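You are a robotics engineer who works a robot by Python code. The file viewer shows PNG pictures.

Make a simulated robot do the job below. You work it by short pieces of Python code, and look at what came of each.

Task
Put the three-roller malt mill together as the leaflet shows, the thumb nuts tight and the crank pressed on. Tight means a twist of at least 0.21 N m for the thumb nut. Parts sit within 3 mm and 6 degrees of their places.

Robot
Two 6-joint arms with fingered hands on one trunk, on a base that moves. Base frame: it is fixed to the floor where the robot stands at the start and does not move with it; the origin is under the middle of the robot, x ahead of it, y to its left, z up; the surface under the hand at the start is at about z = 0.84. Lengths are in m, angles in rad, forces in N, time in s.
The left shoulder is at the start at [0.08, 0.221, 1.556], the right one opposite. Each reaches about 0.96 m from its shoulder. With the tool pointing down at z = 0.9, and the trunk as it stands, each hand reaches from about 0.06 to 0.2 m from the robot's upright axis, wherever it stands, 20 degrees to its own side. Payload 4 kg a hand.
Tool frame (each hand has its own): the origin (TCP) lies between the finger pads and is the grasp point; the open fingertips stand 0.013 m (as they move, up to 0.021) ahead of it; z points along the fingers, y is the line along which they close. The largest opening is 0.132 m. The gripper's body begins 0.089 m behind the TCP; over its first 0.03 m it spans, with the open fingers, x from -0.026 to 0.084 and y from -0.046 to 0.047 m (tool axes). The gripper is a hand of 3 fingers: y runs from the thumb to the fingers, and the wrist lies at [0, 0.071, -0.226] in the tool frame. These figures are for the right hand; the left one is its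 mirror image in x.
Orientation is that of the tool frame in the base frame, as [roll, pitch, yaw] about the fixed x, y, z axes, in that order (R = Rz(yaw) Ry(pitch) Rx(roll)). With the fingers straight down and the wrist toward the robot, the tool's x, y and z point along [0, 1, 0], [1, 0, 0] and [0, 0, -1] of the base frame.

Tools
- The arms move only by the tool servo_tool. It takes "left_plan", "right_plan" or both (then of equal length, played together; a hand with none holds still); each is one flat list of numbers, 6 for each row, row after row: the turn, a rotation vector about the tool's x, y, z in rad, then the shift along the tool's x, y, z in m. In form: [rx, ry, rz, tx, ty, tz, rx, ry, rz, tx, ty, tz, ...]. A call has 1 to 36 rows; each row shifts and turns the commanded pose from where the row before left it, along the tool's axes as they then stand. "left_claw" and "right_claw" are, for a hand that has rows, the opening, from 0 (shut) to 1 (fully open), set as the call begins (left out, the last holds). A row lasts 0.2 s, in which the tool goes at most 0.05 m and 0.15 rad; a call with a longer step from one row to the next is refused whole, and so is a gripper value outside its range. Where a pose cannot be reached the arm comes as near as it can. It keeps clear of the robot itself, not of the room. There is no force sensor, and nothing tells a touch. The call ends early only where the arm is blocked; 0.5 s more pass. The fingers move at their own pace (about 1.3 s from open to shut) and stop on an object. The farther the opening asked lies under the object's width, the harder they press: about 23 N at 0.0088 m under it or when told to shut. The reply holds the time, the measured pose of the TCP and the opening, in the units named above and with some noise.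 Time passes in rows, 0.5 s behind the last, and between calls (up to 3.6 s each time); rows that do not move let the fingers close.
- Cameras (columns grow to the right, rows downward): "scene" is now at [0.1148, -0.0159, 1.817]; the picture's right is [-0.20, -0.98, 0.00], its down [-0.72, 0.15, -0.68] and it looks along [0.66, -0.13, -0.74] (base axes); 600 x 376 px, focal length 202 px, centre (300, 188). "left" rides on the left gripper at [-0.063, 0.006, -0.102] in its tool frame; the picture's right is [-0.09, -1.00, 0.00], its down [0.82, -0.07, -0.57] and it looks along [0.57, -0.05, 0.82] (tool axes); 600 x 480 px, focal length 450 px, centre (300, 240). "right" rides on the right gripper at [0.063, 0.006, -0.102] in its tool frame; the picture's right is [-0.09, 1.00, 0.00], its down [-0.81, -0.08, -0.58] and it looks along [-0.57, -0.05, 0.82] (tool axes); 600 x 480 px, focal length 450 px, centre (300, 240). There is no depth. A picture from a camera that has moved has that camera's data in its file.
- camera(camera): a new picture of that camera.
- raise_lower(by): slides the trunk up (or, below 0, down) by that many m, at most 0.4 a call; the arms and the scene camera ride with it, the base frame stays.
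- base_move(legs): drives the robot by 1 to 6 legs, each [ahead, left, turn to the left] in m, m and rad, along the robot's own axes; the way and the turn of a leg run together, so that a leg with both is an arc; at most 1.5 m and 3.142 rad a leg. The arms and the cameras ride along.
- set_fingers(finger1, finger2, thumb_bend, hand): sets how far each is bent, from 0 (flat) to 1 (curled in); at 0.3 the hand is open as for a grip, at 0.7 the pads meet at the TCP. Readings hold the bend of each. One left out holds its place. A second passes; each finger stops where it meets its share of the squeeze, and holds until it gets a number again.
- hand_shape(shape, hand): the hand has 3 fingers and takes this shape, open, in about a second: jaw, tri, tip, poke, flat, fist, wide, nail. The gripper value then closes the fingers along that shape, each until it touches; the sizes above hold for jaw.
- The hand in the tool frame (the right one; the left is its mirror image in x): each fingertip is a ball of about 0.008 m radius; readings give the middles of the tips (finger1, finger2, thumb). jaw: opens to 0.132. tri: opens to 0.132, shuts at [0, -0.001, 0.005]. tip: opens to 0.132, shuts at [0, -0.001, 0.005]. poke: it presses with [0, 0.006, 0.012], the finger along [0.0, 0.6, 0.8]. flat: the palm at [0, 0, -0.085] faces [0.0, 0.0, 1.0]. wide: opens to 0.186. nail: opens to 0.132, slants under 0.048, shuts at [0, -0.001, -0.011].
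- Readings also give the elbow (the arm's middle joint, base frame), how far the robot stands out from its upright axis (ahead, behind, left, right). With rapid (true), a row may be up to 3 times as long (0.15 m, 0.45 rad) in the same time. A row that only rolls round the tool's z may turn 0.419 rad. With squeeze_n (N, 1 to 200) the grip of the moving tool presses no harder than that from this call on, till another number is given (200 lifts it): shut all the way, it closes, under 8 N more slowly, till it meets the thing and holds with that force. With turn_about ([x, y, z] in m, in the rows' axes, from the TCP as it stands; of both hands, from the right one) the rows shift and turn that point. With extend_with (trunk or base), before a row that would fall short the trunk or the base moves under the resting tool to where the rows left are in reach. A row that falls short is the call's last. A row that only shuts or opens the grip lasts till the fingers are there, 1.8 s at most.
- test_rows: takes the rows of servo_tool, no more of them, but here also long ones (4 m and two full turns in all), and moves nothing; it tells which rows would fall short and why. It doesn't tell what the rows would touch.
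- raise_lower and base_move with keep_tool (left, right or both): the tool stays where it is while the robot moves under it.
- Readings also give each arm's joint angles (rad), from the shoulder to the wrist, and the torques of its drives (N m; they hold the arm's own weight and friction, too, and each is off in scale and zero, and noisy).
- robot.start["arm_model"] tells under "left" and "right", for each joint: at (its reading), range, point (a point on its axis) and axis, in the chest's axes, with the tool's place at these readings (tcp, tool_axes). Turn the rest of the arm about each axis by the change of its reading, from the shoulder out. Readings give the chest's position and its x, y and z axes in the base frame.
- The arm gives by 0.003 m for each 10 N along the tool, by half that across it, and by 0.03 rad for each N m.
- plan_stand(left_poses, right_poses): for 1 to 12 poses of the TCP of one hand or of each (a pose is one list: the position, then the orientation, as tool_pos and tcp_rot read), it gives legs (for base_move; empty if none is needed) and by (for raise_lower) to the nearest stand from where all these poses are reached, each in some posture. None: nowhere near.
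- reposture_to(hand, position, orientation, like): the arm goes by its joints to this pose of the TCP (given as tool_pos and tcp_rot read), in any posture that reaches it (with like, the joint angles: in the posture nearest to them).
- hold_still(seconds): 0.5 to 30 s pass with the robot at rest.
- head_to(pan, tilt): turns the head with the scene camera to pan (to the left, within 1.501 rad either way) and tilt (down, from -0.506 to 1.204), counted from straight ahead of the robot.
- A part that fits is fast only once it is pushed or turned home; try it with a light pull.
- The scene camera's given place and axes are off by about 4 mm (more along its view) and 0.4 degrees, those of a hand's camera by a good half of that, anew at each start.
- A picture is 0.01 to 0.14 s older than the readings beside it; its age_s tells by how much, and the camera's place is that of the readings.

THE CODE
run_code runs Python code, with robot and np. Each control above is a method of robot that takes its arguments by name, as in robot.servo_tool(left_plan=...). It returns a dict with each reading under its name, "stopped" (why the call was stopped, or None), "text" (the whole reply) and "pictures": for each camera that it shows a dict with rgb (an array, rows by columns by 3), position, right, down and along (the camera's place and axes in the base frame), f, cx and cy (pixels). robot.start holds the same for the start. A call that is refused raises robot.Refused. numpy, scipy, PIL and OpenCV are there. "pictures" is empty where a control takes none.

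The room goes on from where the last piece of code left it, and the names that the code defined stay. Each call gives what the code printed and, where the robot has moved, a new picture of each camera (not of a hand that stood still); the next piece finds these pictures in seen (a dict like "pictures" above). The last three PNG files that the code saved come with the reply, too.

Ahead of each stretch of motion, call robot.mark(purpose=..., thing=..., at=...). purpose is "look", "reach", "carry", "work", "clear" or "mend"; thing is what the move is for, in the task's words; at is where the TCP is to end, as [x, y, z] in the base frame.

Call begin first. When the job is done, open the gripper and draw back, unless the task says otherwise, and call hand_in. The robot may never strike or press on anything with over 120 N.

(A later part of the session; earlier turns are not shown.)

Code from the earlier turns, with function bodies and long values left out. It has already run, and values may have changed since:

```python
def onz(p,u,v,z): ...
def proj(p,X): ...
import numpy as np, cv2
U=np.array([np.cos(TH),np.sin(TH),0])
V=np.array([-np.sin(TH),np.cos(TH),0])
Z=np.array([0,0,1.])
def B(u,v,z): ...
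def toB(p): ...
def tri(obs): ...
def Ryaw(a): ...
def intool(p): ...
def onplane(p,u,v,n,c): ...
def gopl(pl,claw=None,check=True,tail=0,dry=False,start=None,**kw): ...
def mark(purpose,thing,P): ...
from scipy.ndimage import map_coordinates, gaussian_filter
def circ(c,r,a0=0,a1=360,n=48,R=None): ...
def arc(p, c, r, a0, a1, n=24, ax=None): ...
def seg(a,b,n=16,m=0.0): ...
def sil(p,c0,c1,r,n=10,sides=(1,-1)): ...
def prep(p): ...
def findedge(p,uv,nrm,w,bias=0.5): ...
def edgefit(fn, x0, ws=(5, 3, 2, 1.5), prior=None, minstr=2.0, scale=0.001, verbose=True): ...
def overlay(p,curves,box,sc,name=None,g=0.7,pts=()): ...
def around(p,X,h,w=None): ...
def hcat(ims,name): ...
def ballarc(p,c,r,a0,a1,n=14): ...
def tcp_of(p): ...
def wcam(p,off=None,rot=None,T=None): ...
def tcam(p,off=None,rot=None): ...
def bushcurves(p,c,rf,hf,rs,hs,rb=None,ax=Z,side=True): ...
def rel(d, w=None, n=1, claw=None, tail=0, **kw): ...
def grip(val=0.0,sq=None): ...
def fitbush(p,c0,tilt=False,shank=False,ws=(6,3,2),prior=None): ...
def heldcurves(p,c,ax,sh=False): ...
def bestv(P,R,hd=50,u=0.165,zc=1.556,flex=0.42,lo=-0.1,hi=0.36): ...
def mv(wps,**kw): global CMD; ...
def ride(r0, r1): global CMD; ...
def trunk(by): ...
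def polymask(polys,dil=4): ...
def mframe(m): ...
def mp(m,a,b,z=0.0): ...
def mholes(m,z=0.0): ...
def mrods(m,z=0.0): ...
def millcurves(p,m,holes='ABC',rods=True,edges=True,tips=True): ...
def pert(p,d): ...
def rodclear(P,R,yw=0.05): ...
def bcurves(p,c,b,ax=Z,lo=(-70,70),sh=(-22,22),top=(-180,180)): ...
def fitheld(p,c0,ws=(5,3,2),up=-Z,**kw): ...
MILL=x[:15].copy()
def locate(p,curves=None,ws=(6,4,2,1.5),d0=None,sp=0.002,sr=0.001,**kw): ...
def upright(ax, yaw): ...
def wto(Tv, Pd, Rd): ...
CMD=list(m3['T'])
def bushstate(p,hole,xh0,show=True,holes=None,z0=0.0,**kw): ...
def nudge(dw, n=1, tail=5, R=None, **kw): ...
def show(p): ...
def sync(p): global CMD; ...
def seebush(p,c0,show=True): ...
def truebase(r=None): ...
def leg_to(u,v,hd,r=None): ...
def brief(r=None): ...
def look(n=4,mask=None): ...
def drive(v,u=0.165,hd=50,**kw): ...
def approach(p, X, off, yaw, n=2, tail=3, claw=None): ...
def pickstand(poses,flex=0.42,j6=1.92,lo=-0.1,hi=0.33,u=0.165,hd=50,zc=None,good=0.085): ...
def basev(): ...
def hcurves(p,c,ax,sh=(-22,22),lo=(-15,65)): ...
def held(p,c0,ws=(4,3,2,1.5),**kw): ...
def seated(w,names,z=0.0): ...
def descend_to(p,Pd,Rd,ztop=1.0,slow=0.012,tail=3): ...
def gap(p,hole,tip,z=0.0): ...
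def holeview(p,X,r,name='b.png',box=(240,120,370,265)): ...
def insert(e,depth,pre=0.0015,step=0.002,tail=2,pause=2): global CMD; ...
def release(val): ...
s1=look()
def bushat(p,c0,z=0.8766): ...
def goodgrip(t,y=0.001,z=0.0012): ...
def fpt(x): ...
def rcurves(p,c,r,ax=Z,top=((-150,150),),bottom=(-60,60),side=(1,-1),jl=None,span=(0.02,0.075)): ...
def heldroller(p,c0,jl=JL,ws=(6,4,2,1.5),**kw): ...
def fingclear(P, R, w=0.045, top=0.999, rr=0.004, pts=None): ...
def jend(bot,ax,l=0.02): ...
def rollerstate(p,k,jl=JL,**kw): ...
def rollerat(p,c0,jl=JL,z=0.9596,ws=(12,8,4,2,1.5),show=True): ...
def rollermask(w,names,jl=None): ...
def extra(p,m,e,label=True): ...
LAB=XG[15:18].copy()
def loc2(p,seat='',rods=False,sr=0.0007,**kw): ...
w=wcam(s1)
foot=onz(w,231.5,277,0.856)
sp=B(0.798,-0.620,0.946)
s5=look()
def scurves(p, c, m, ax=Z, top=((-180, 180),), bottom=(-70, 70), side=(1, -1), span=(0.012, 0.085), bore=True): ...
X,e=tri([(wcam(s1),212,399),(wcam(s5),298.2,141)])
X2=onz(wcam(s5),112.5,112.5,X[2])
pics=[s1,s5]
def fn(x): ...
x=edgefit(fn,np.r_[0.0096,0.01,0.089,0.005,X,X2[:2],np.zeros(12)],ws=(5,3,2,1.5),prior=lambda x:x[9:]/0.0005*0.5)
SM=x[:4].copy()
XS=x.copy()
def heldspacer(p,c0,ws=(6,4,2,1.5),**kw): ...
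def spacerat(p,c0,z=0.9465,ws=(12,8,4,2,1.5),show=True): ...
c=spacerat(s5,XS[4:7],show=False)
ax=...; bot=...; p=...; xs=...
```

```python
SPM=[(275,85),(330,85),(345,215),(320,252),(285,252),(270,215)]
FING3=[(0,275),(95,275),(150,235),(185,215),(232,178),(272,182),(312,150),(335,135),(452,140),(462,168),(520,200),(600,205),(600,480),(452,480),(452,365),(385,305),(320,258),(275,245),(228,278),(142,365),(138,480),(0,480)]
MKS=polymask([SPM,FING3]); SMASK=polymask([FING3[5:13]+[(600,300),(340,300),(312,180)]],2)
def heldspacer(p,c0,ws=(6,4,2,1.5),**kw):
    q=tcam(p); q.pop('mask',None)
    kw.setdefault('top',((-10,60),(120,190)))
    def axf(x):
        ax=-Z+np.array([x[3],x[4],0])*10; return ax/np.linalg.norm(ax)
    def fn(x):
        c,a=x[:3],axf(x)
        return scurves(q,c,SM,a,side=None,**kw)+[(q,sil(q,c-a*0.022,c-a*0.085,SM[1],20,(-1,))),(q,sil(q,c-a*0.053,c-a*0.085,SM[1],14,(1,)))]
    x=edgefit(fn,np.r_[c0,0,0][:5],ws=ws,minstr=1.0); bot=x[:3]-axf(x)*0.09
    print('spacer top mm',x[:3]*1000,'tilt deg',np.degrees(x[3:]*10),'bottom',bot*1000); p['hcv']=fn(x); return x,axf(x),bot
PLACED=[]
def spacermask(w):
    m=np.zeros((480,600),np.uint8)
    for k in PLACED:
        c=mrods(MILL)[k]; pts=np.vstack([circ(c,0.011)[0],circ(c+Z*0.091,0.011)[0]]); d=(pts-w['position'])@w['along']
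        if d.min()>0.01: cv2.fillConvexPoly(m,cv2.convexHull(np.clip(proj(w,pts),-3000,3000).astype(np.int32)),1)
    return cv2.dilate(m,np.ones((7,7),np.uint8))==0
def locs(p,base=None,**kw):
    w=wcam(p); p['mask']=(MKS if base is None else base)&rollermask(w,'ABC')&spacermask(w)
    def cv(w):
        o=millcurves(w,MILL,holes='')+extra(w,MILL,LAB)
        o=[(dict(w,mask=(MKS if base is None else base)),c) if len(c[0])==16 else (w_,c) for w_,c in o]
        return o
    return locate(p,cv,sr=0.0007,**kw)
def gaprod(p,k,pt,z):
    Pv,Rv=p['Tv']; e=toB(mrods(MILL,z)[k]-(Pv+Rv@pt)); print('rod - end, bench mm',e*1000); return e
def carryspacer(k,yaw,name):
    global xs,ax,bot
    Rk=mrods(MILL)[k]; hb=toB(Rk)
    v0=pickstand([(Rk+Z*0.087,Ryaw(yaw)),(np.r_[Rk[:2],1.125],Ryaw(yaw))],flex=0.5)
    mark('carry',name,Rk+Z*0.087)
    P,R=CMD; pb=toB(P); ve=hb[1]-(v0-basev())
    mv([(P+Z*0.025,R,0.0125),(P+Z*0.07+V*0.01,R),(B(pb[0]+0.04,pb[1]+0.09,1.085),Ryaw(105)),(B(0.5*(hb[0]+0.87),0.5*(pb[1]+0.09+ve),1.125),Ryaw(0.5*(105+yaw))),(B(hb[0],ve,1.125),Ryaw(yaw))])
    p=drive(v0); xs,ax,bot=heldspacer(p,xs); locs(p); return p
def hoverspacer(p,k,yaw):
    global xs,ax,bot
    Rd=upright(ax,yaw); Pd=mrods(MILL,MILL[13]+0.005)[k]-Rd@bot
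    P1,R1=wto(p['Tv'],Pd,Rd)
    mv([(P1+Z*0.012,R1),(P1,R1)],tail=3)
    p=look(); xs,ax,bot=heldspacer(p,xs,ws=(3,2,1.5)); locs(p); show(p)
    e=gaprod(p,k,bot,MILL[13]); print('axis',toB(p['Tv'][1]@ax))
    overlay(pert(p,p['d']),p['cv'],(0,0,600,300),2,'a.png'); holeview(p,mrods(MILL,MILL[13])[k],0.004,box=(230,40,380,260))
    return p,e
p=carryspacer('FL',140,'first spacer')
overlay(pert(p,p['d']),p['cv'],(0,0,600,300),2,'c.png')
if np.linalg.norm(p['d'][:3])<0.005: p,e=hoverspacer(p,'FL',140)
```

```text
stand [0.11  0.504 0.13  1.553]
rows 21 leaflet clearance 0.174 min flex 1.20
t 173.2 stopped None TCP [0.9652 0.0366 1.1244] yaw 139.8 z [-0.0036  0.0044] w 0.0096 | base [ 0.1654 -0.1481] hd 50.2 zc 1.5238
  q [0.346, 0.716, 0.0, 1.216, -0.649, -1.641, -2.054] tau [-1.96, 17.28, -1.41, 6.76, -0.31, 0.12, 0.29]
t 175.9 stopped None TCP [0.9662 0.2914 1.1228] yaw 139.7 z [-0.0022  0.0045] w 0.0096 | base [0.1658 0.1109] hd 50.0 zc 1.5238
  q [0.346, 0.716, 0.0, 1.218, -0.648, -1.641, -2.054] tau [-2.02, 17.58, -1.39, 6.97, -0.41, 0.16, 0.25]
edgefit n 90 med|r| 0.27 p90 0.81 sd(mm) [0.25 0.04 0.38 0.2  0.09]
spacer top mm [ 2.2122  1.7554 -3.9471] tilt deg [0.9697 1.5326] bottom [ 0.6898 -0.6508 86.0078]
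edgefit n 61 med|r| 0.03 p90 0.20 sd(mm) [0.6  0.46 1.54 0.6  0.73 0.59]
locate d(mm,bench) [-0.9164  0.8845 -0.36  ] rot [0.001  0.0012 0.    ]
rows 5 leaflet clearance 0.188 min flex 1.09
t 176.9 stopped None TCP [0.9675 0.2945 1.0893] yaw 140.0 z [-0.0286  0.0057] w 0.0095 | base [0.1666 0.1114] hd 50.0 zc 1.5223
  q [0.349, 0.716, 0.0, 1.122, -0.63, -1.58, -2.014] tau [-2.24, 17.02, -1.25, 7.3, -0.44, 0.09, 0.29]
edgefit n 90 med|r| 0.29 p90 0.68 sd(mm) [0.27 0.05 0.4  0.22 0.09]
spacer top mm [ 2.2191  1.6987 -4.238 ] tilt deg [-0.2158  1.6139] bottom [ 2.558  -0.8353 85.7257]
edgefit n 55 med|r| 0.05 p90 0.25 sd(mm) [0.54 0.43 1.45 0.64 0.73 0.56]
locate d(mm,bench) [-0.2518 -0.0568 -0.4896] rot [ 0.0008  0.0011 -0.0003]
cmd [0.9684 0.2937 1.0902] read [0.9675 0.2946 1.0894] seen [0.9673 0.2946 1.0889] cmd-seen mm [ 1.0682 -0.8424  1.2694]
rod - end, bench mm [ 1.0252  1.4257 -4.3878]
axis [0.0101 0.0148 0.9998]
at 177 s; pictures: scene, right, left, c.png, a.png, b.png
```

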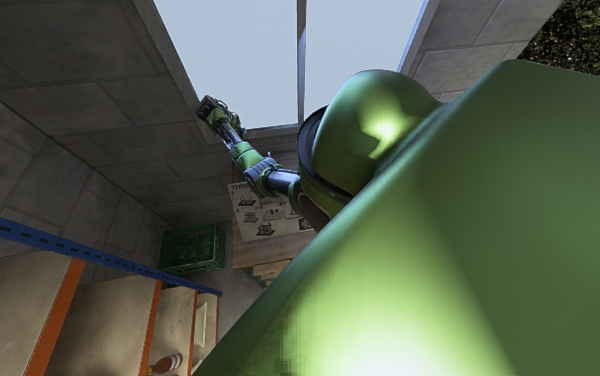

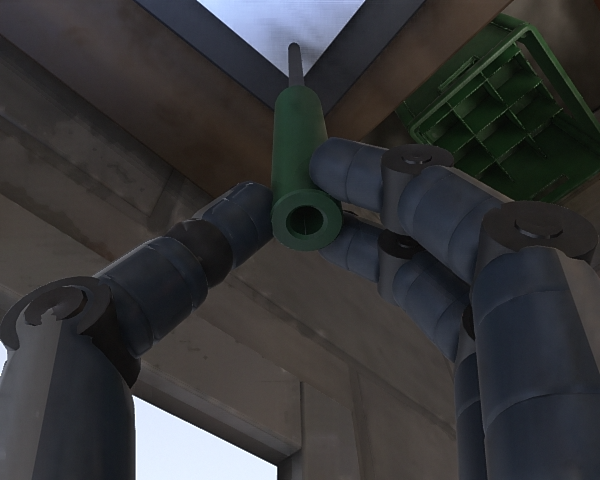

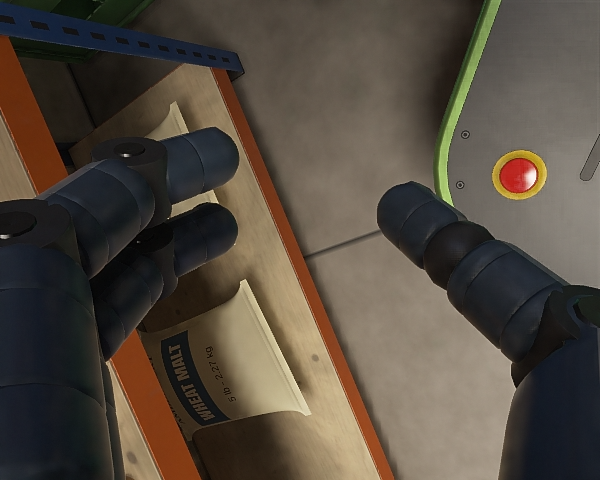

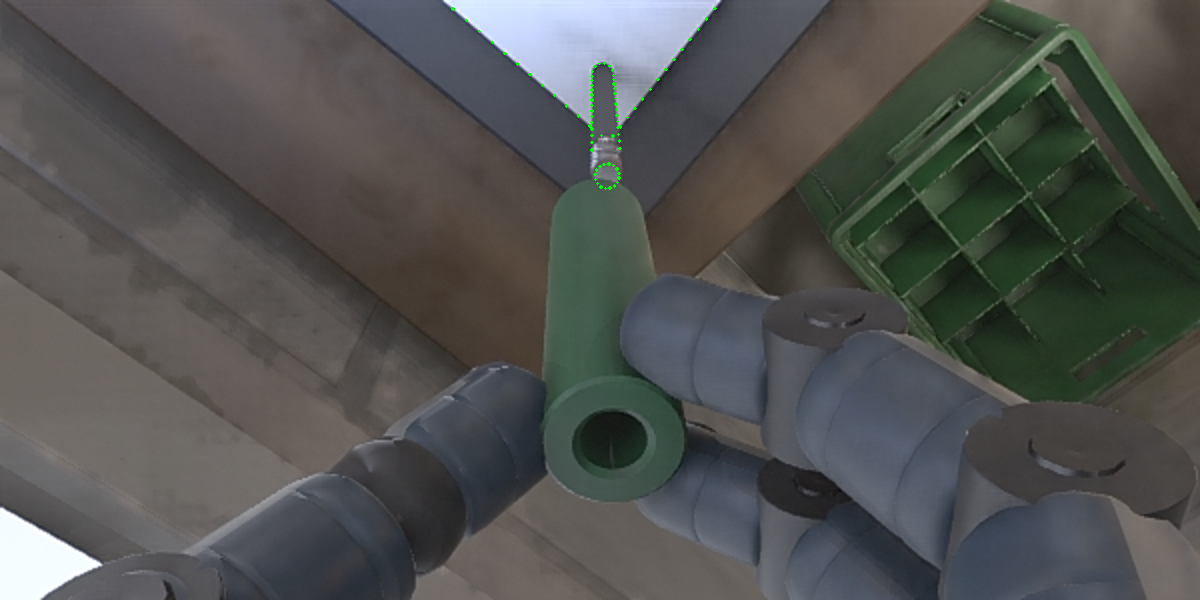

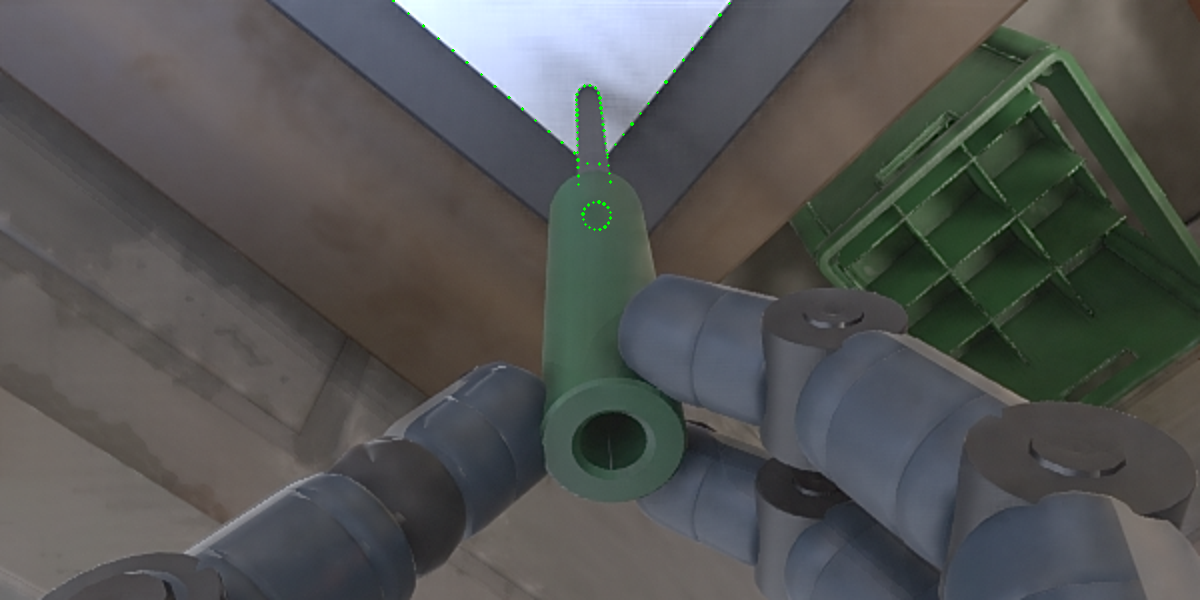

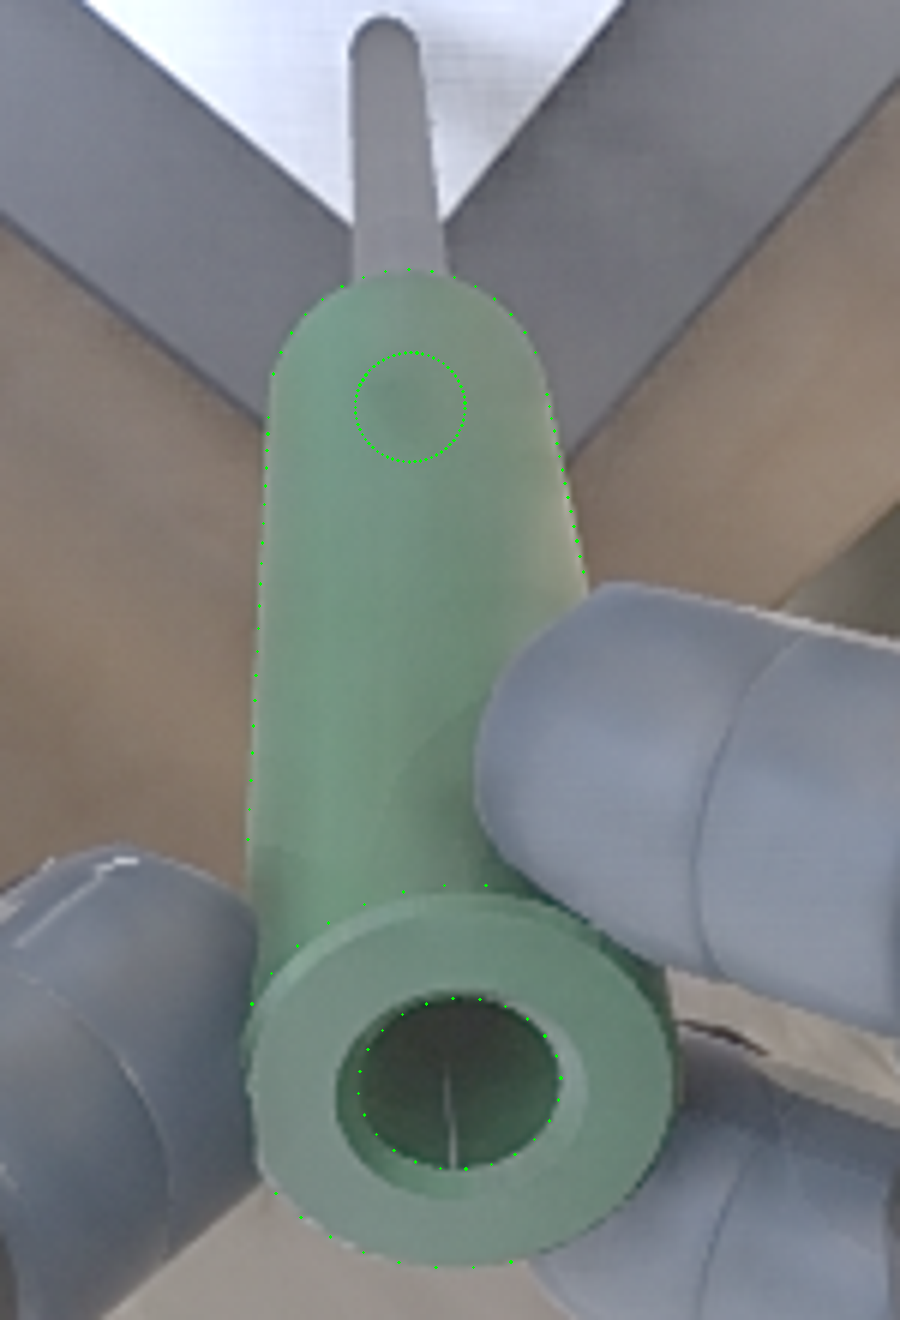

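```python
xs0=xs.copy()
insert(e,0.012,pre=0.003,step=0.003,pause=1,tail=2)
p=look(); xs,ax,bot=heldspacer(p,xs,ws=(5,3,2,1.5)); locs(p); show(p); e2=gaprod(p,'FL',bot,MILL[13]); print('axis',toB(p['Tv'][1]@ax))
holeview(p,mrods(MILL,MILL[13])['FL'],0.004,box=(230,40,380,260))
```

```text
t 178.8 stopped None TCP [0.9691 0.2959 1.0727] yaw 140.0 z [-0.0278  0.0051] w 0.0095 | base [0.1668 0.1114] hd 50.0 zc 1.5223
  q [0.347, 0.719, 0.0, 1.07, -0.63, -1.541, -1.984] tau [-2.43, 18.09, -1.31, 7.19, -0.43, 0.05, 0.29]
edgefit n 90 med|r| 0.24 p90 0.59 sd(mm) [0.26 0.05 0.39 0.21 0.08]
spacer top mm [ 2.1217  1.6893 -4.283 ] tilt deg [-1.3417  1.6543] bottom [ 4.2278 -0.9074 85.6549]
edgefit n 53 med|r| 0.04 p90 0.22 sd(mm) [0.46 0.36 1.36 0.56 0.63 0.57]
locate d(mm,bench) [ 0.7974  0.5013 -0.4248] rot [ 0.      0.0001 -0.0006]
cmd [0.9694 0.2951 1.0738] read [0.9685 0.2966 1.0731] seen [0.9693 0.2971 1.0726] cmd-seen mm [ 0.1187 -2.0033  1.1521]
rod - end, bench mm [ 0.0927  0.2878 11.784 ]
axis [0.0225 0.0317 0.9992]
at 179 s; pictures: scene, right, b.png
```

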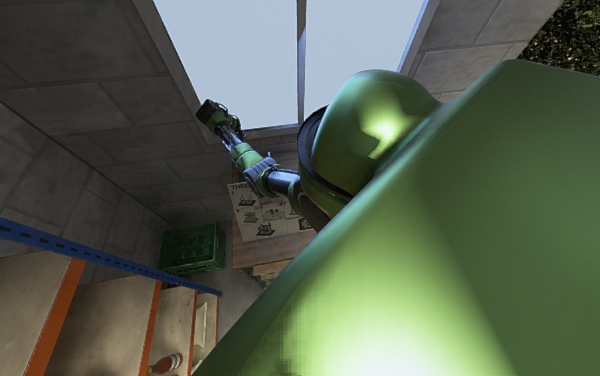

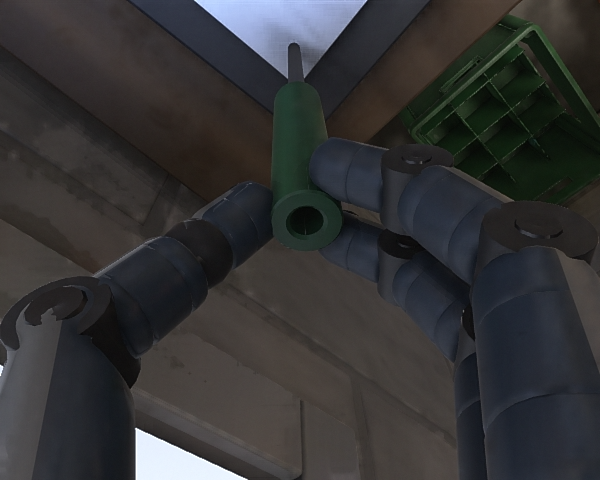

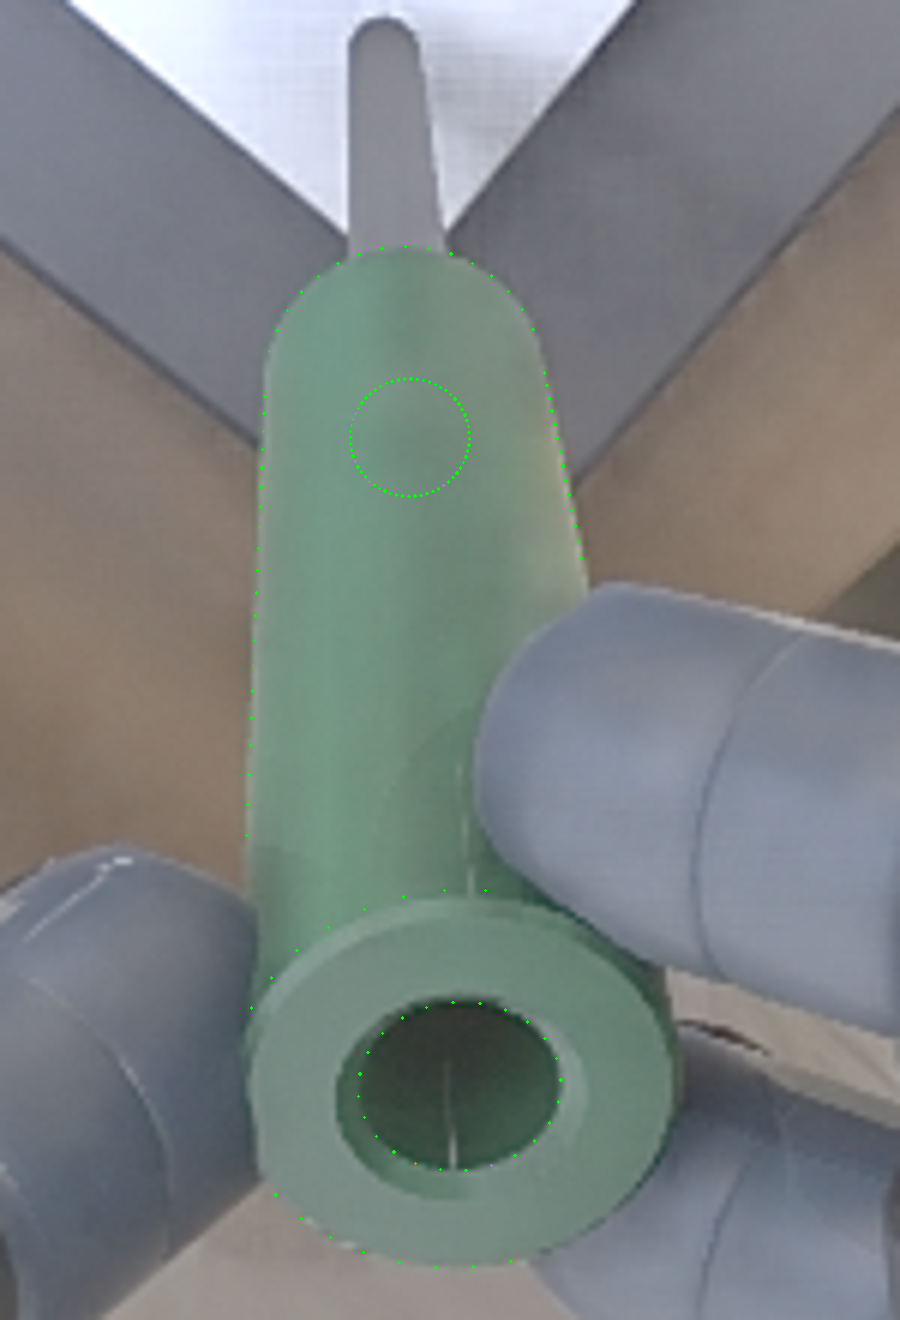

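```python
def slidespacer(p,k,top):
    Pv,Rv=p['Tv']; e=toB(mrods(MILL,0.09)[k]-(Pv+Rv@top)); print('top to go',e*1000)
    P0,R0=CMD; a=P0+B(e[0],e[1],-0.004); b=P0+B(*e)
    mv([(a,R0,0.003),(a-Z*0.02,R0,0.01),(b+Z*0.01,R0,0.02),(b,R0,0.005)],tail=2)
def spacerstate(p,k,**kw):
    Pv,Rv=p['Tv']; c0=Rv.T@(mrods(MILL,0.09)[k]-Pv); a=Rv.T@Z
    q=tcam(p); q.pop('mask',None)
    fn=lambda x:scurves(q,x,SM,a,top=((-20,60),),bore=False,side=None,bottom=None)+[(q,arc(q,x,SM[3],-70,70,12,a))]
    return c0
slidespacer(p,'FL',np.array([0.0013,xs[1],-0.003]))
p=look(); locs(p); show(p); Pv,Rv=p['Tv']
print('TCP above plate',Pv[2]-MILL[3])
w=pert(p,p['d']); c=mrods(MILL,0.0895)['FL']
overlay(w,scurves(w,c,SM,bore=False)+[circ(mrods(MILL,MILL[13])['FL'],0.003)],(200,40,400,400),3,'b.png',g=0.5)
```

```text
top to go [  -2.4245   -3.2038 -110.9826]
rows 12 leaflet clearance 0.134 min flex 0.71
t 182.0 stopped None TCP [0.9656 0.2942 0.9625] yaw 140.0 z [-0.0272  0.0058] w 0.0092 | base [0.1669 0.1114] hd 50.0 zc 1.5223
  q [0.351, 0.73, 0.0, 0.726, -0.663, -1.272, -1.784] tau [-2.07, 17.31, -1.57, 7.18, -0.36, -0.17, 0.18]
edgefit n 44 med|r| 0.05 p90 0.21 sd(mm) [0.3  0.21 0.47 0.46 0.52 0.54]
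locate d(mm,bench) [ 0.1155 -0.875   0.5305] rot [ 0.0027  0.0001 -0.0007]
cmd [0.967  0.2919 0.9628] read [0.9663 0.294  0.9628] seen [0.9664 0.2932 0.9634] cmd-seen mm [ 0.5543 -1.2244 -0.5386]
TCP above plate 0.08862861556192325
at 182 s; pictures: scene, right, b.png
```

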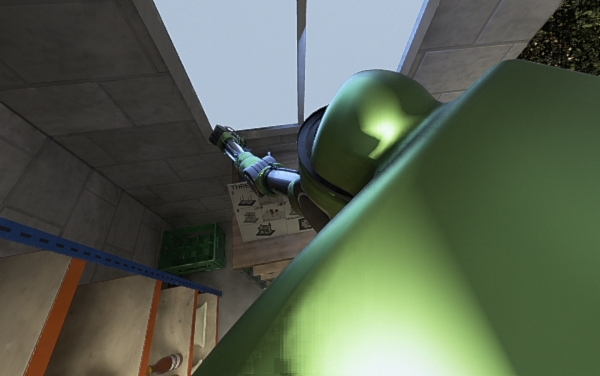

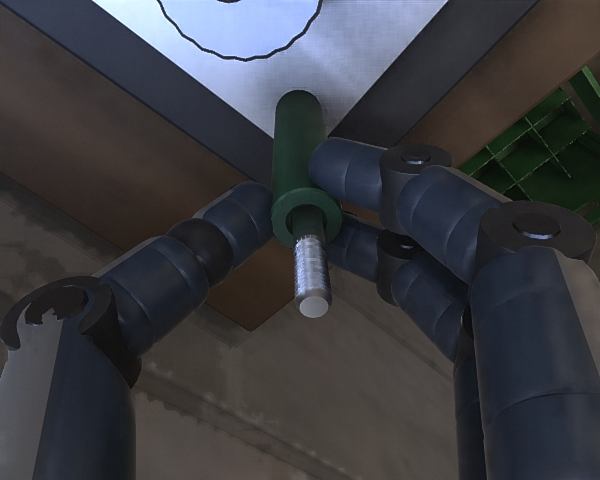

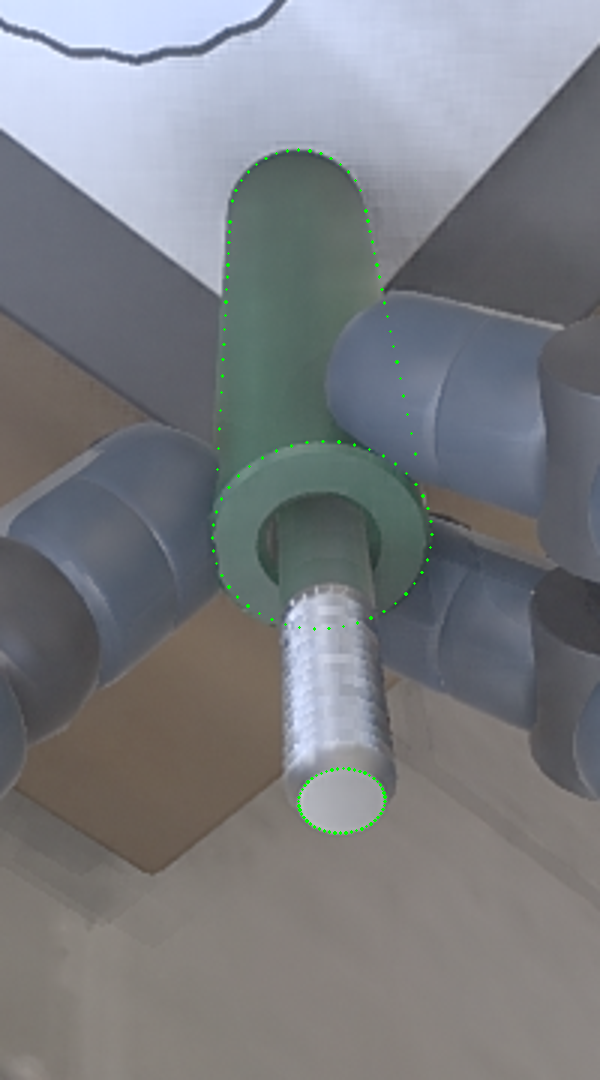

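```python
def heldspacer(p,c0,ws=(6,4,2,1.5),free=False,**kw):
    q=tcam(p); q.pop('mask',None)
    kw.setdefault('top',((-10,60),(120,190)))
    def axf(x):
        ax=-Z+np.array([x[3],x[4],0])*10; return ax/np.linalg.norm(ax)
    def fn(x):
        c,a=x[:3],axf(x)
        return scurves(q,c,SM,a,side=None,**kw)+[(q,sil(q,c-a*0.022,c-a*0.085,SM[1],20,(-1,))),(q,sil(q,c-a*0.053,c-a*0.085,SM[1],14,(1,)))]
    x=edgefit(fn,np.r_[c0,0,0][:5],ws=ws,minstr=1.0,prior=None if free else (lambda x:(x[0]-0.0006)/0.00005)); bot=x[:3]-axf(x)*0.0895
    print('spacer top mm',x[:3]*1000,'tilt deg',np.degrees(x[3:]*10),'bottom',bot*1000); p['hcv']=fn(x); return x,axf(x),bot
def leavespacer(k,name):
    PLACED.append(k); mark('clear',name,np.r_[CMD[0][:2],1.05]); release(0.25)
    yaw=np.degrees(np.arctan2(CMD[1][:,1]@V,CMD[1][:,1]@U))
    mv([(CMD[0]+Z*0.05,CMD[1],0.03),(np.r_[CMD[0][:2],1.05],Ryaw(yaw))])
def fetchspacer(sp,v0,name):
    global xs,ax,bot
    mark('reach',name,sp); drive(v0); pb=toB(CMD[0]); sb=toB(sp)
    yaw=np.degrees(np.arctan2(CMD[1][:,1]@V,CMD[1][:,1]@U))
    mv([(B(0.89,0.55*pb[1]+0.45*sb[1],1.05),Ryaw(0.55*yaw+45)),(sp+Z*0.075+V*0.03,Ryaw(102)),(sp+Z*0.05,Ryaw(100))],claw=0.28,tail=3)
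    p=look(); c=spacerat(p,sp)
    approach(p,c,[0,0.002,-0.0045],100)
    p=look(); xs,ax,bot=heldspacer(p,[0,0.002,-0.004],ws=(12,8,4,2,1.5),top=((-180,180),),free=True)
    if abs(xs[0]-0.0005)<0.002 and abs(xs[1]-0.002)<0.003 and -0.009<xs[2]<0.0:
        grip(0.0,16)
        p=look(); xs,ax,bot=heldspacer(p,xs,ws=(12,8,4,2,1.5)); return True
    return False
leavespacer('FL','first spacer')
ok=fetchspacer(B(0.7911,-0.6933,0.9465),-0.21,'second spacer'); print(ok)
```

```text
t 183.1 stopped None TCP [0.9658 0.2939 0.9623] yaw 140.0 z [-0.0272  0.0058] w 0.0322 | base [0.1667 0.1114] hd 50.0 zc 1.5223
  q [0.351, 0.73, 0.0, 0.724, -0.665, -1.271, -1.784] tau [-1.8, 17.06, -1.39, 6.52, -0.37, -0.05, 0.2]
rows 3 leaflet clearance 0.143 min flex 0.83
t 184.3 stopped None TCP [0.9663 0.2929 1.0502] yaw 140.1 z [-0.0007  0.0032] w 0.0326 | base [0.1665 0.1113] hd 50.0 zc 1.5223
  q [0.346, 0.675, 0.0, 1.073, -0.649, -1.489, -1.948] tau [-1.75, 17.29, -1.43, 7.03, -0.4, -0.16, 0.18]
t 187.0 stopped None TCP [ 0.9681 -0.0307  1.0498] yaw 140.0 z [-0.0009  0.006 ] w 0.0326 | base [ 0.167 -0.213] hd 50.0 zc 1.5228
  q [0.346, 0.675, 0.0, 1.073, -0.649, -1.489, -1.948] tau [-2.32, 16.94, -1.42, 7.2, -0.49, 0.06, 0.28]
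rows 19 leaflet clearance 0.154 min flex 1.21
t 191.6 stopped None TCP [ 0.7905 -0.69    0.9968] yaw 100.0 z [-0.0019 -0.0009] w 0.0361 | base [ 0.1656 -0.2123] hd 50.0 zc 1.5233
  q [1.571, 0.365, 0.0, 1.428, -0.45, -1.253, -2.423] tau [-1.96, 12.53, -1.17, 7.02, -0.31, 0.19, 0.29]
edgefit n 121 med|r| 0.20 p90 0.50 sd(mm) [0.04 0.03]
spacer [ 0.7906 -0.6939  0.9465] in tool [ 0.7362 -3.5694 50.632 ]
rows 5 leaflet clearance 0.400 min flex 1.26
t 192.6 stopped None TCP [ 0.7894 -0.6953  0.9432] yaw 100.0 z [ 0.0042 -0.0009] w 0.0361 | base [ 0.1653 -0.2122] hd 50.0 zc 1.5233
  q [1.581, 0.365, 0.0, 1.267, -0.471, -1.101, -2.351] tau [-1.64, 13.06, -1.03, 7.08, -0.27, 0.24, 0.24]
edgefit n 119 med|r| 0.24 p90 0.59 sd(mm) [0.15 0.03 0.22 0.13 0.08]
spacer top mm [-1.2171  1.3679 -3.9212] tilt deg [-0.1698  0.1328] bottom [-0.9519  1.1605 85.5782]
t 194.3 stopped None TCP [ 0.7897 -0.6953  0.9429] yaw 100.0 z [ 0.0042 -0.0009] w 0.0095 | base [ 0.1657 -0.2124] hd 50.0 zc 1.5233
  q [1.581, 0.365, 0.0, 1.265, -0.471, -1.1, -2.351] tau [-1.72, 12.98, -1.19, 7.5, -0.24, 0.2, 0.18]
  tips [[0.0121, 0.0104, 0.0048], [-0.0121, 0.0123, 0.0048], [0.0, -0.0127, 0.0044]] [0.68, 0.67, 0.67]
edgefit n 89 med|r| 0.25 p90 0.81 sd(mm) [0.03 0.04 0.07 0.09 0.09]
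spacer top mm [ 0.6065  1.6633 -4.1767] tilt deg [0.8453 0.7536] bottom [-0.7136  0.4864 85.3058]
True
at 194 s; pictures: scene, right, left, a.png
```

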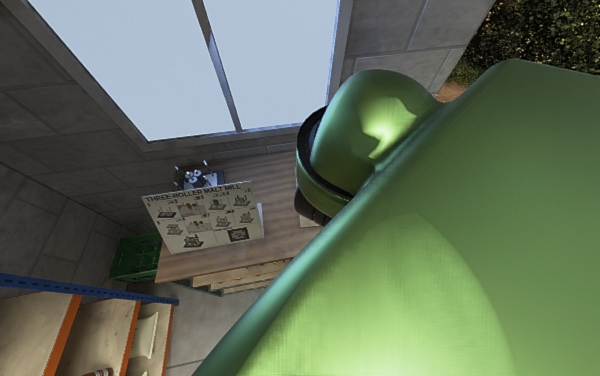

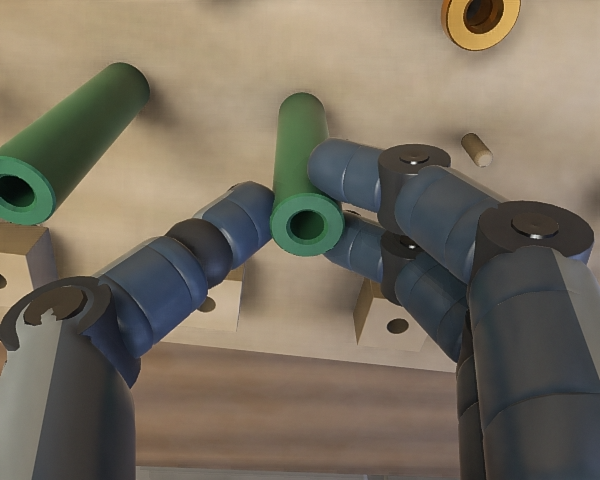

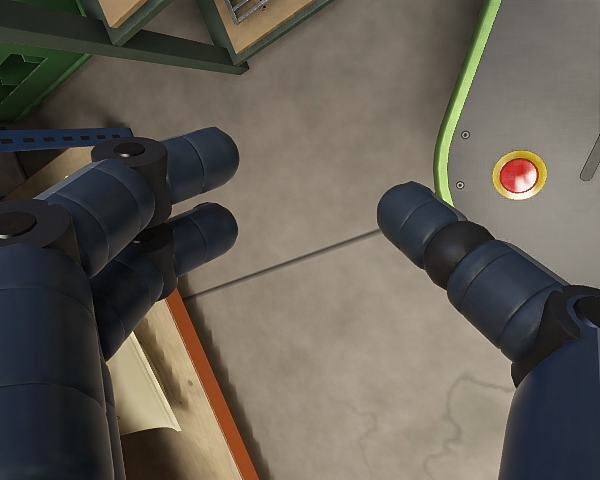

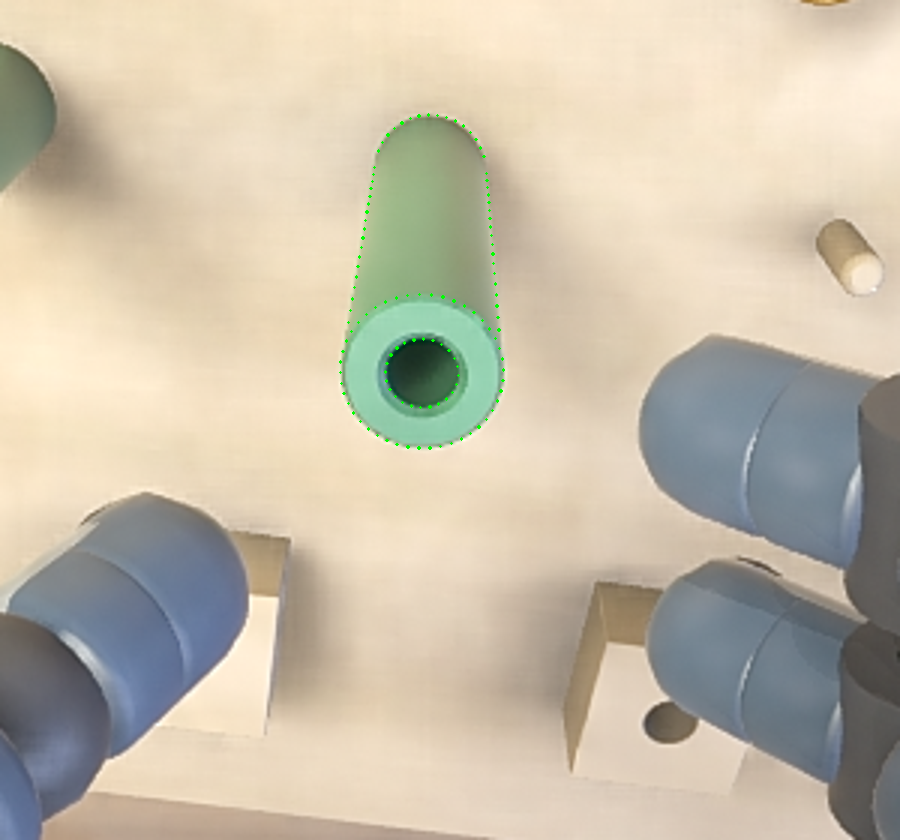

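```python
def hoverspacer(p,k,yaw):
    global xs,ax,bot
    tilt=np.degrees(np.arccos(-ax[2]))
    Rd=Ryaw(yaw) if tilt<2.5 else upright(ax,yaw); Pd=mrods(MILL,MILL[13]+0.005)[k]-Rd@bot
    P1,R1=wto(p['Tv'],Pd,Rd)
    mv([(P1+Z*0.012,R1),(P1,R1)],tail=3)
    p=look(); xs,ax,bot=heldspacer(p,xs,ws=(5,3,2,1.5)); locs(p); show(p)
    e=gaprod(p,k,bot,MILL[13]); print('axis',toB(p['Tv'][1]@ax))
    overlay(pert(p,p['d']),p['cv'],(0,0,600,300),2,'a.png'); holeview(p,mrods(MILL,MILL[13])[k],0.004,box=(230,40,380,260))
    return p,e
p=carryspacer('FR',140,'second spacer')
if np.linalg.norm(p['d'][:3])<0.005: p,e=hoverspacer(p,'FR',140)
```

```text
stand [-0.005  0.503  0.133  1.53 ]
rows 21 leaflet clearance 0.191 min flex 1.20
t 199.3 stopped None TCP [ 0.9778 -0.0433  1.1256] yaw 139.8 z [-0.0032 -0.0013] w 0.0078 | base [ 0.1665 -0.2113] hd 50.0 zc 1.5227
  q [0.374, 0.721, 0.0, 1.213, -0.642, -1.627, -2.084] tau [-1.24, 17.26, -1.3, 6.86, -0.33, 0.15, 0.22]
t 201.7 stopped None TCP [0.9778 0.1571 1.1246] yaw 139.8 z [-0.0034  0.0016] w 0.0079 | base [ 0.1662 -0.0071] hd 49.9 zc 1.5237
  q [0.374, 0.719, 0.0, 1.216, -0.642, -1.628, -2.084] tau [-1.9, 17.84, -1.78, 7.31, -0.4, 0.19, 0.23]
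edgefit n 90 med|r| 0.34 p90 0.75 sd(mm) [0.03 0.04 0.09 0.13 0.1 ]
spacer top mm [ 0.609   1.208  -4.2515] tilt deg [-0.8921  1.2045] bottom [ 2.0021 -0.6729 85.2179]
edgefit n 96 med|r| 0.18 p90 0.56 sd(mm) [0.44 0.37 0.39 0.55 0.57 0.31]
locate d(mm,bench) [-1.1457  0.9909  0.0058] rot [0.0003 0.0029 0.0005]
rows 5 leaflet clearance 0.183 min flex 1.12
t 203.0 stopped None TCP [0.9765 0.1595 1.089 ] yaw 139.8 z [ 0.0015 -0.0038] w 0.0079 | base [ 0.168  -0.0057] hd 49.9 zc 1.523
  q [0.368, 0.693, 0.0, 1.154, -0.648, -1.555, -2.025] tau [-1.9, 16.93, -1.18, 7.24, -0.42, 0.02, 0.22]
edgefit n 90 med|r| 0.30 p90 0.98 sd(mm) [0.03 0.04 0.08 0.15 0.09]
spacer top mm [ 0.6084  1.21   -4.1921] tilt deg [-1.4785  1.1253] bottom [ 2.9168 -0.5468 85.2609]
edgefit n 75 med|r| 0.06 p90 0.29 sd(mm) [0.42 0.39 0.39 0.68 0.62 0.29]
locate d(mm,bench) [-0.2649  0.4803 -0.3378] rot [ 0.0023  0.0016 -0.0008]
cmd [0.9783 0.1595 1.0891] read [0.9764 0.16   1.089 ] seen [0.9762 0.1605 1.0887] cmd-seen mm [ 2.121  -1.0252  0.3816]
rod - end, bench mm [ 1.5677  0.6852 -4.5711]
axis [0.0005 0.0336 0.9994]
at 203 s; pictures: scene, right, left, a.png, b.png
```

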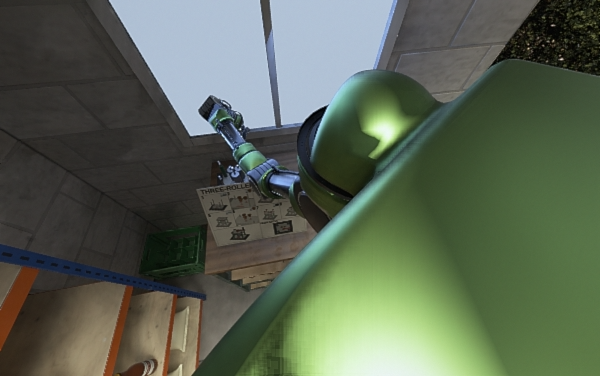

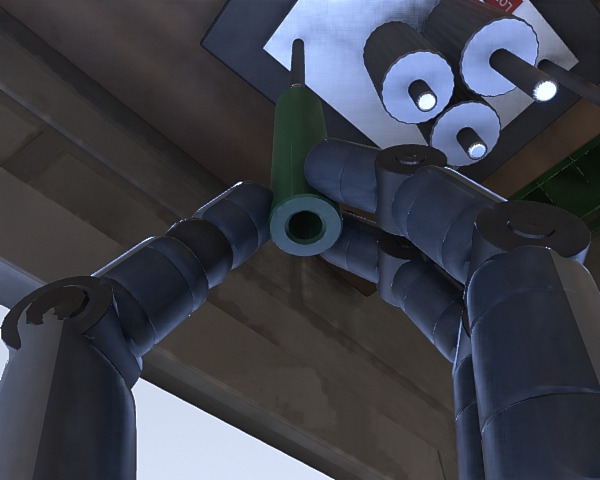

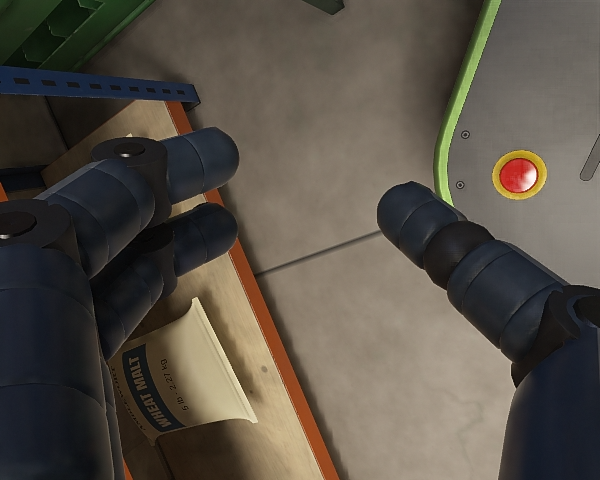

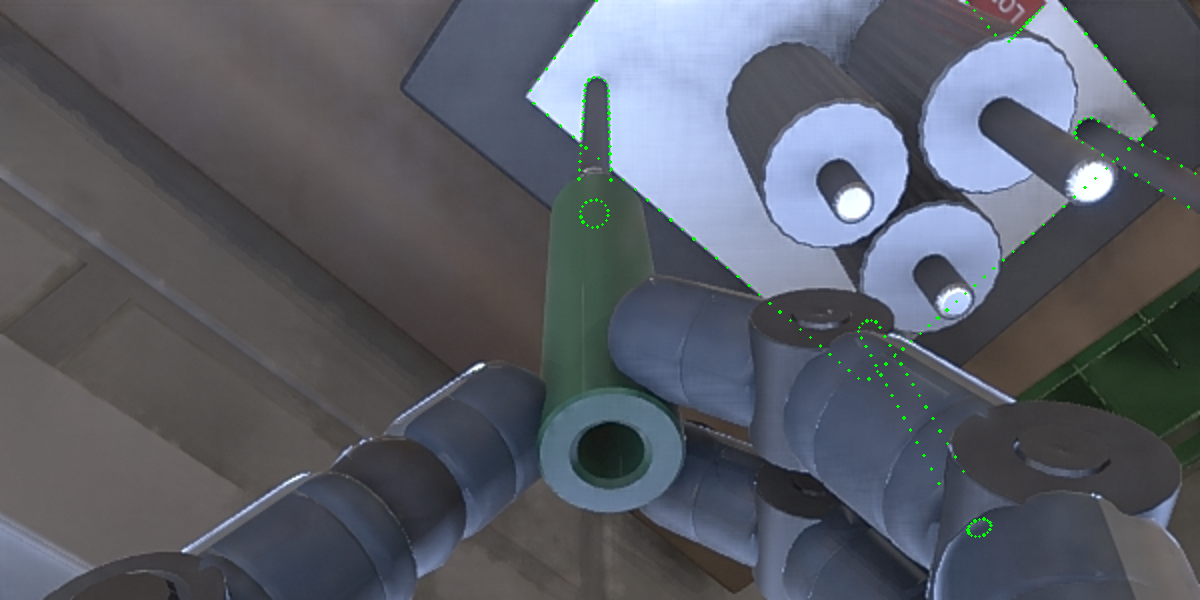

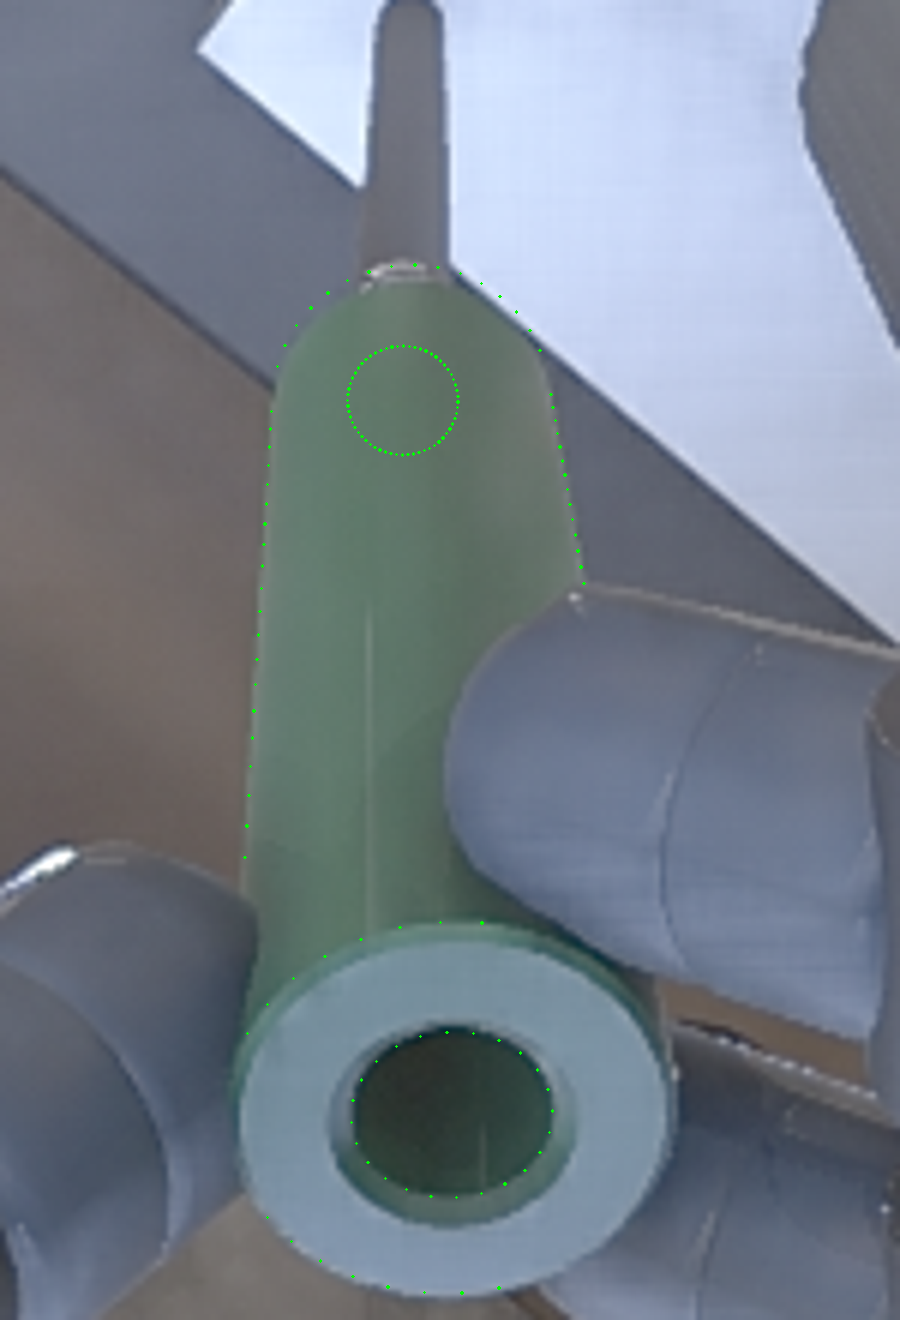

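```python
def greenpic(q):
    im=np.asarray(q['rgb'],float); gch=np.clip((im[...,1]-0.5*(im[...,0]+im[...,2]))/(im.sum(-1)/3+8),0,0.3)
    g=gaussian_filter(gch,0.5)*200; z=np.zeros_like(g)
    return dict(q,g=np.stack([g,z,z],-1))
def heldspacer(p,c0,ws=(6,4,2,1.5),free=False,**kw):
    q=tcam(p); q.pop('mask',None); qg=greenpic(q)
    kw.setdefault('top',((-10,60),(120,190)))
    def axf(x):
        ax=-Z+np.array([x[3],x[4],0])*10; return ax/np.linalg.norm(ax)
    def fn(x):
        c,a=x[:3],axf(x)
        return scurves(q,c,SM,a,side=None,bottom=None,**kw)+[(qg,arc(q,c-a*SM[2],SM[1],-70,70,24,a)),(qg,sil(q,c-a*0.022,c-a*0.085,SM[1],20,(-1,))),(qg,sil(q,c-a*0.053,c-a*0.085,SM[1],14,(1,)))]
    x=edgefit(fn,np.r_[c0,0,0][:5],ws=ws,minstr=1.0,prior=None if free else (lambda x:(x[0]-0.0006)/0.00005)); bot=x[:3]-axf(x)*0.0895
    print('spacer top mm',x[:3]*1000,'tilt deg',np.degrees(x[3:]*10),'bottom',bot*1000); p['hcv']=fn(x); return x,axf(x),bot
xs,ax,bot=heldspacer(p,xs); e=gaprod(p,'FR',bot,MILL[13])
holeview(p,mrods(MILL,MILL[13])['FR'],0.004,box=(250,60,350,160))
```

```text
edgefit n 97 med|r| 0.15 p90 0.46 sd(mm) [0.02 0.04 0.08 0.07 0.07]
spacer top mm [ 0.5999  1.2592 -4.1508] tilt deg [-0.6176  1.2553] bottom [ 1.5644 -0.7012 85.3225]
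rod - end, bench mm [ 0.5767 -0.248  -4.5096]
at 203 s; pictures: b.png
```

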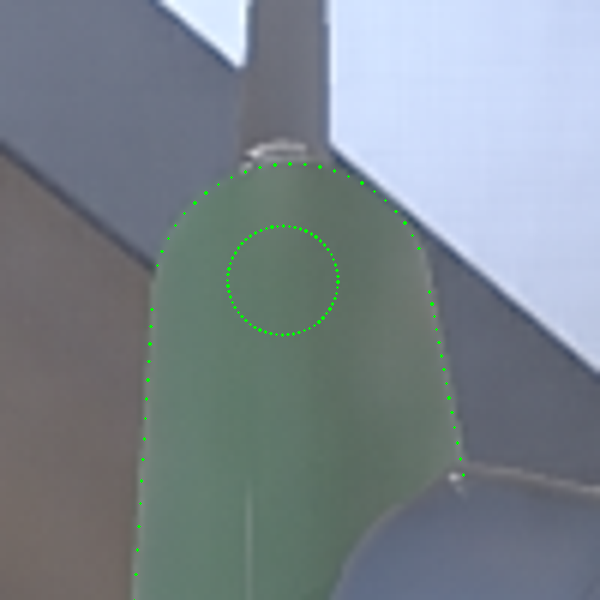

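```python
def threadspacer(p,e,k):
    global xs,ax,bot
    xs0=xs.copy()
    insert(e,0.012,pre=0.003,step=0.004,pause=1,tail=1)
    p=look(); xs,ax,bot=heldspacer(p,xs,ws=(6,3,2,1.5)); locs(p); show(p); e2=gaprod(p,k,bot,MILL[13])
    if e2[2]>0.008 and np.hypot(e2[0],e2[1])<0.002:
        slidespacer(p,k,xs[:3]-ax*0.0005*-1)
        p=look(); locs(p); show(p); w=pert(p,p['d']); c=mrods(MILL,0.0895)[k]
        overlay(w,scurves(w,c,SM,bore=False)+[circ(mrods(MILL,MILL[13])[k],0.003)],(200,40,400,400),2.5,'b.png',g=0.5)
        return p
    print('NOT ENTERED')
p=threadspacer(p,e,'FR')
```

```text
t 205.2 stopped None TCP [0.9786 0.1599 1.0727] yaw 139.8 z [ 0.0015 -0.0038] w 0.0079 | base [ 0.1681 -0.0057] hd 49.9 zc 1.523
  q [0.37, 0.689, 0.0, 1.114, -0.648, -1.518, -1.998] tau [-2.04, 16.76, -1.33, 7.34, -0.44, 0.0, 0.2]
edgefit n 97 med|r| 0.23 p90 0.57 sd(mm) [0.02 0.04 0.08 0.09 0.08]
spacer top mm [ 0.5998  1.2761 -4.0885] tilt deg [-0.5477  1.3088] bottom [ 1.4552 -0.7677 85.3841]
edgefit n 66 med|r| 0.07 p90 0.23 sd(mm) [0.54 0.36 0.36 0.65 0.87 0.28]
locate d(mm,bench) [-0.6571  0.6817 -0.3261] rot [ 0.0006  0.0024 -0.0003]
cmd [0.9789 0.1592 1.0726] read [0.9784 0.1596 1.0727] seen [0.9778 0.1603 1.0723] cmd-seen mm [ 1.1008 -1.0697  0.2089]
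rod - end, bench mm [-1.089   0.067  11.8855]
top to go [  -0.023    -2.188  -112.2098]
rows 12 leaflet clearance 0.130 min flex 0.74
t 207.8 stopped None TCP [0.9779 0.1567 0.9598] yaw 139.8 z [ 0.0015 -0.0038] w 0.0079 | base [ 0.1681 -0.0057] hd 49.9 zc 1.523
  q [0.374, 0.709, 0.0, 0.754, -0.688, -1.248, -1.787] tau [-1.02, 17.06, -1.45, 7.26, -0.47, -0.04, 0.17]
edgefit n 35 med|r| 0.02 p90 0.13 sd(mm) [0.16 0.11 0.26 0.31 0.54 0.56]
locate d(mm,bench) [-0.9586  1.0273  0.1323] rot [0.0025 0.0014 0.    ]
cmd [0.9788 0.157  0.9603] read [0.9784 0.1571 0.9608] seen [0.9775 0.1581 0.961 ] cmd-seen mm [ 1.3611 -1.0993 -0.629 ]
at 208 s; pictures: scene, right, b.png
```

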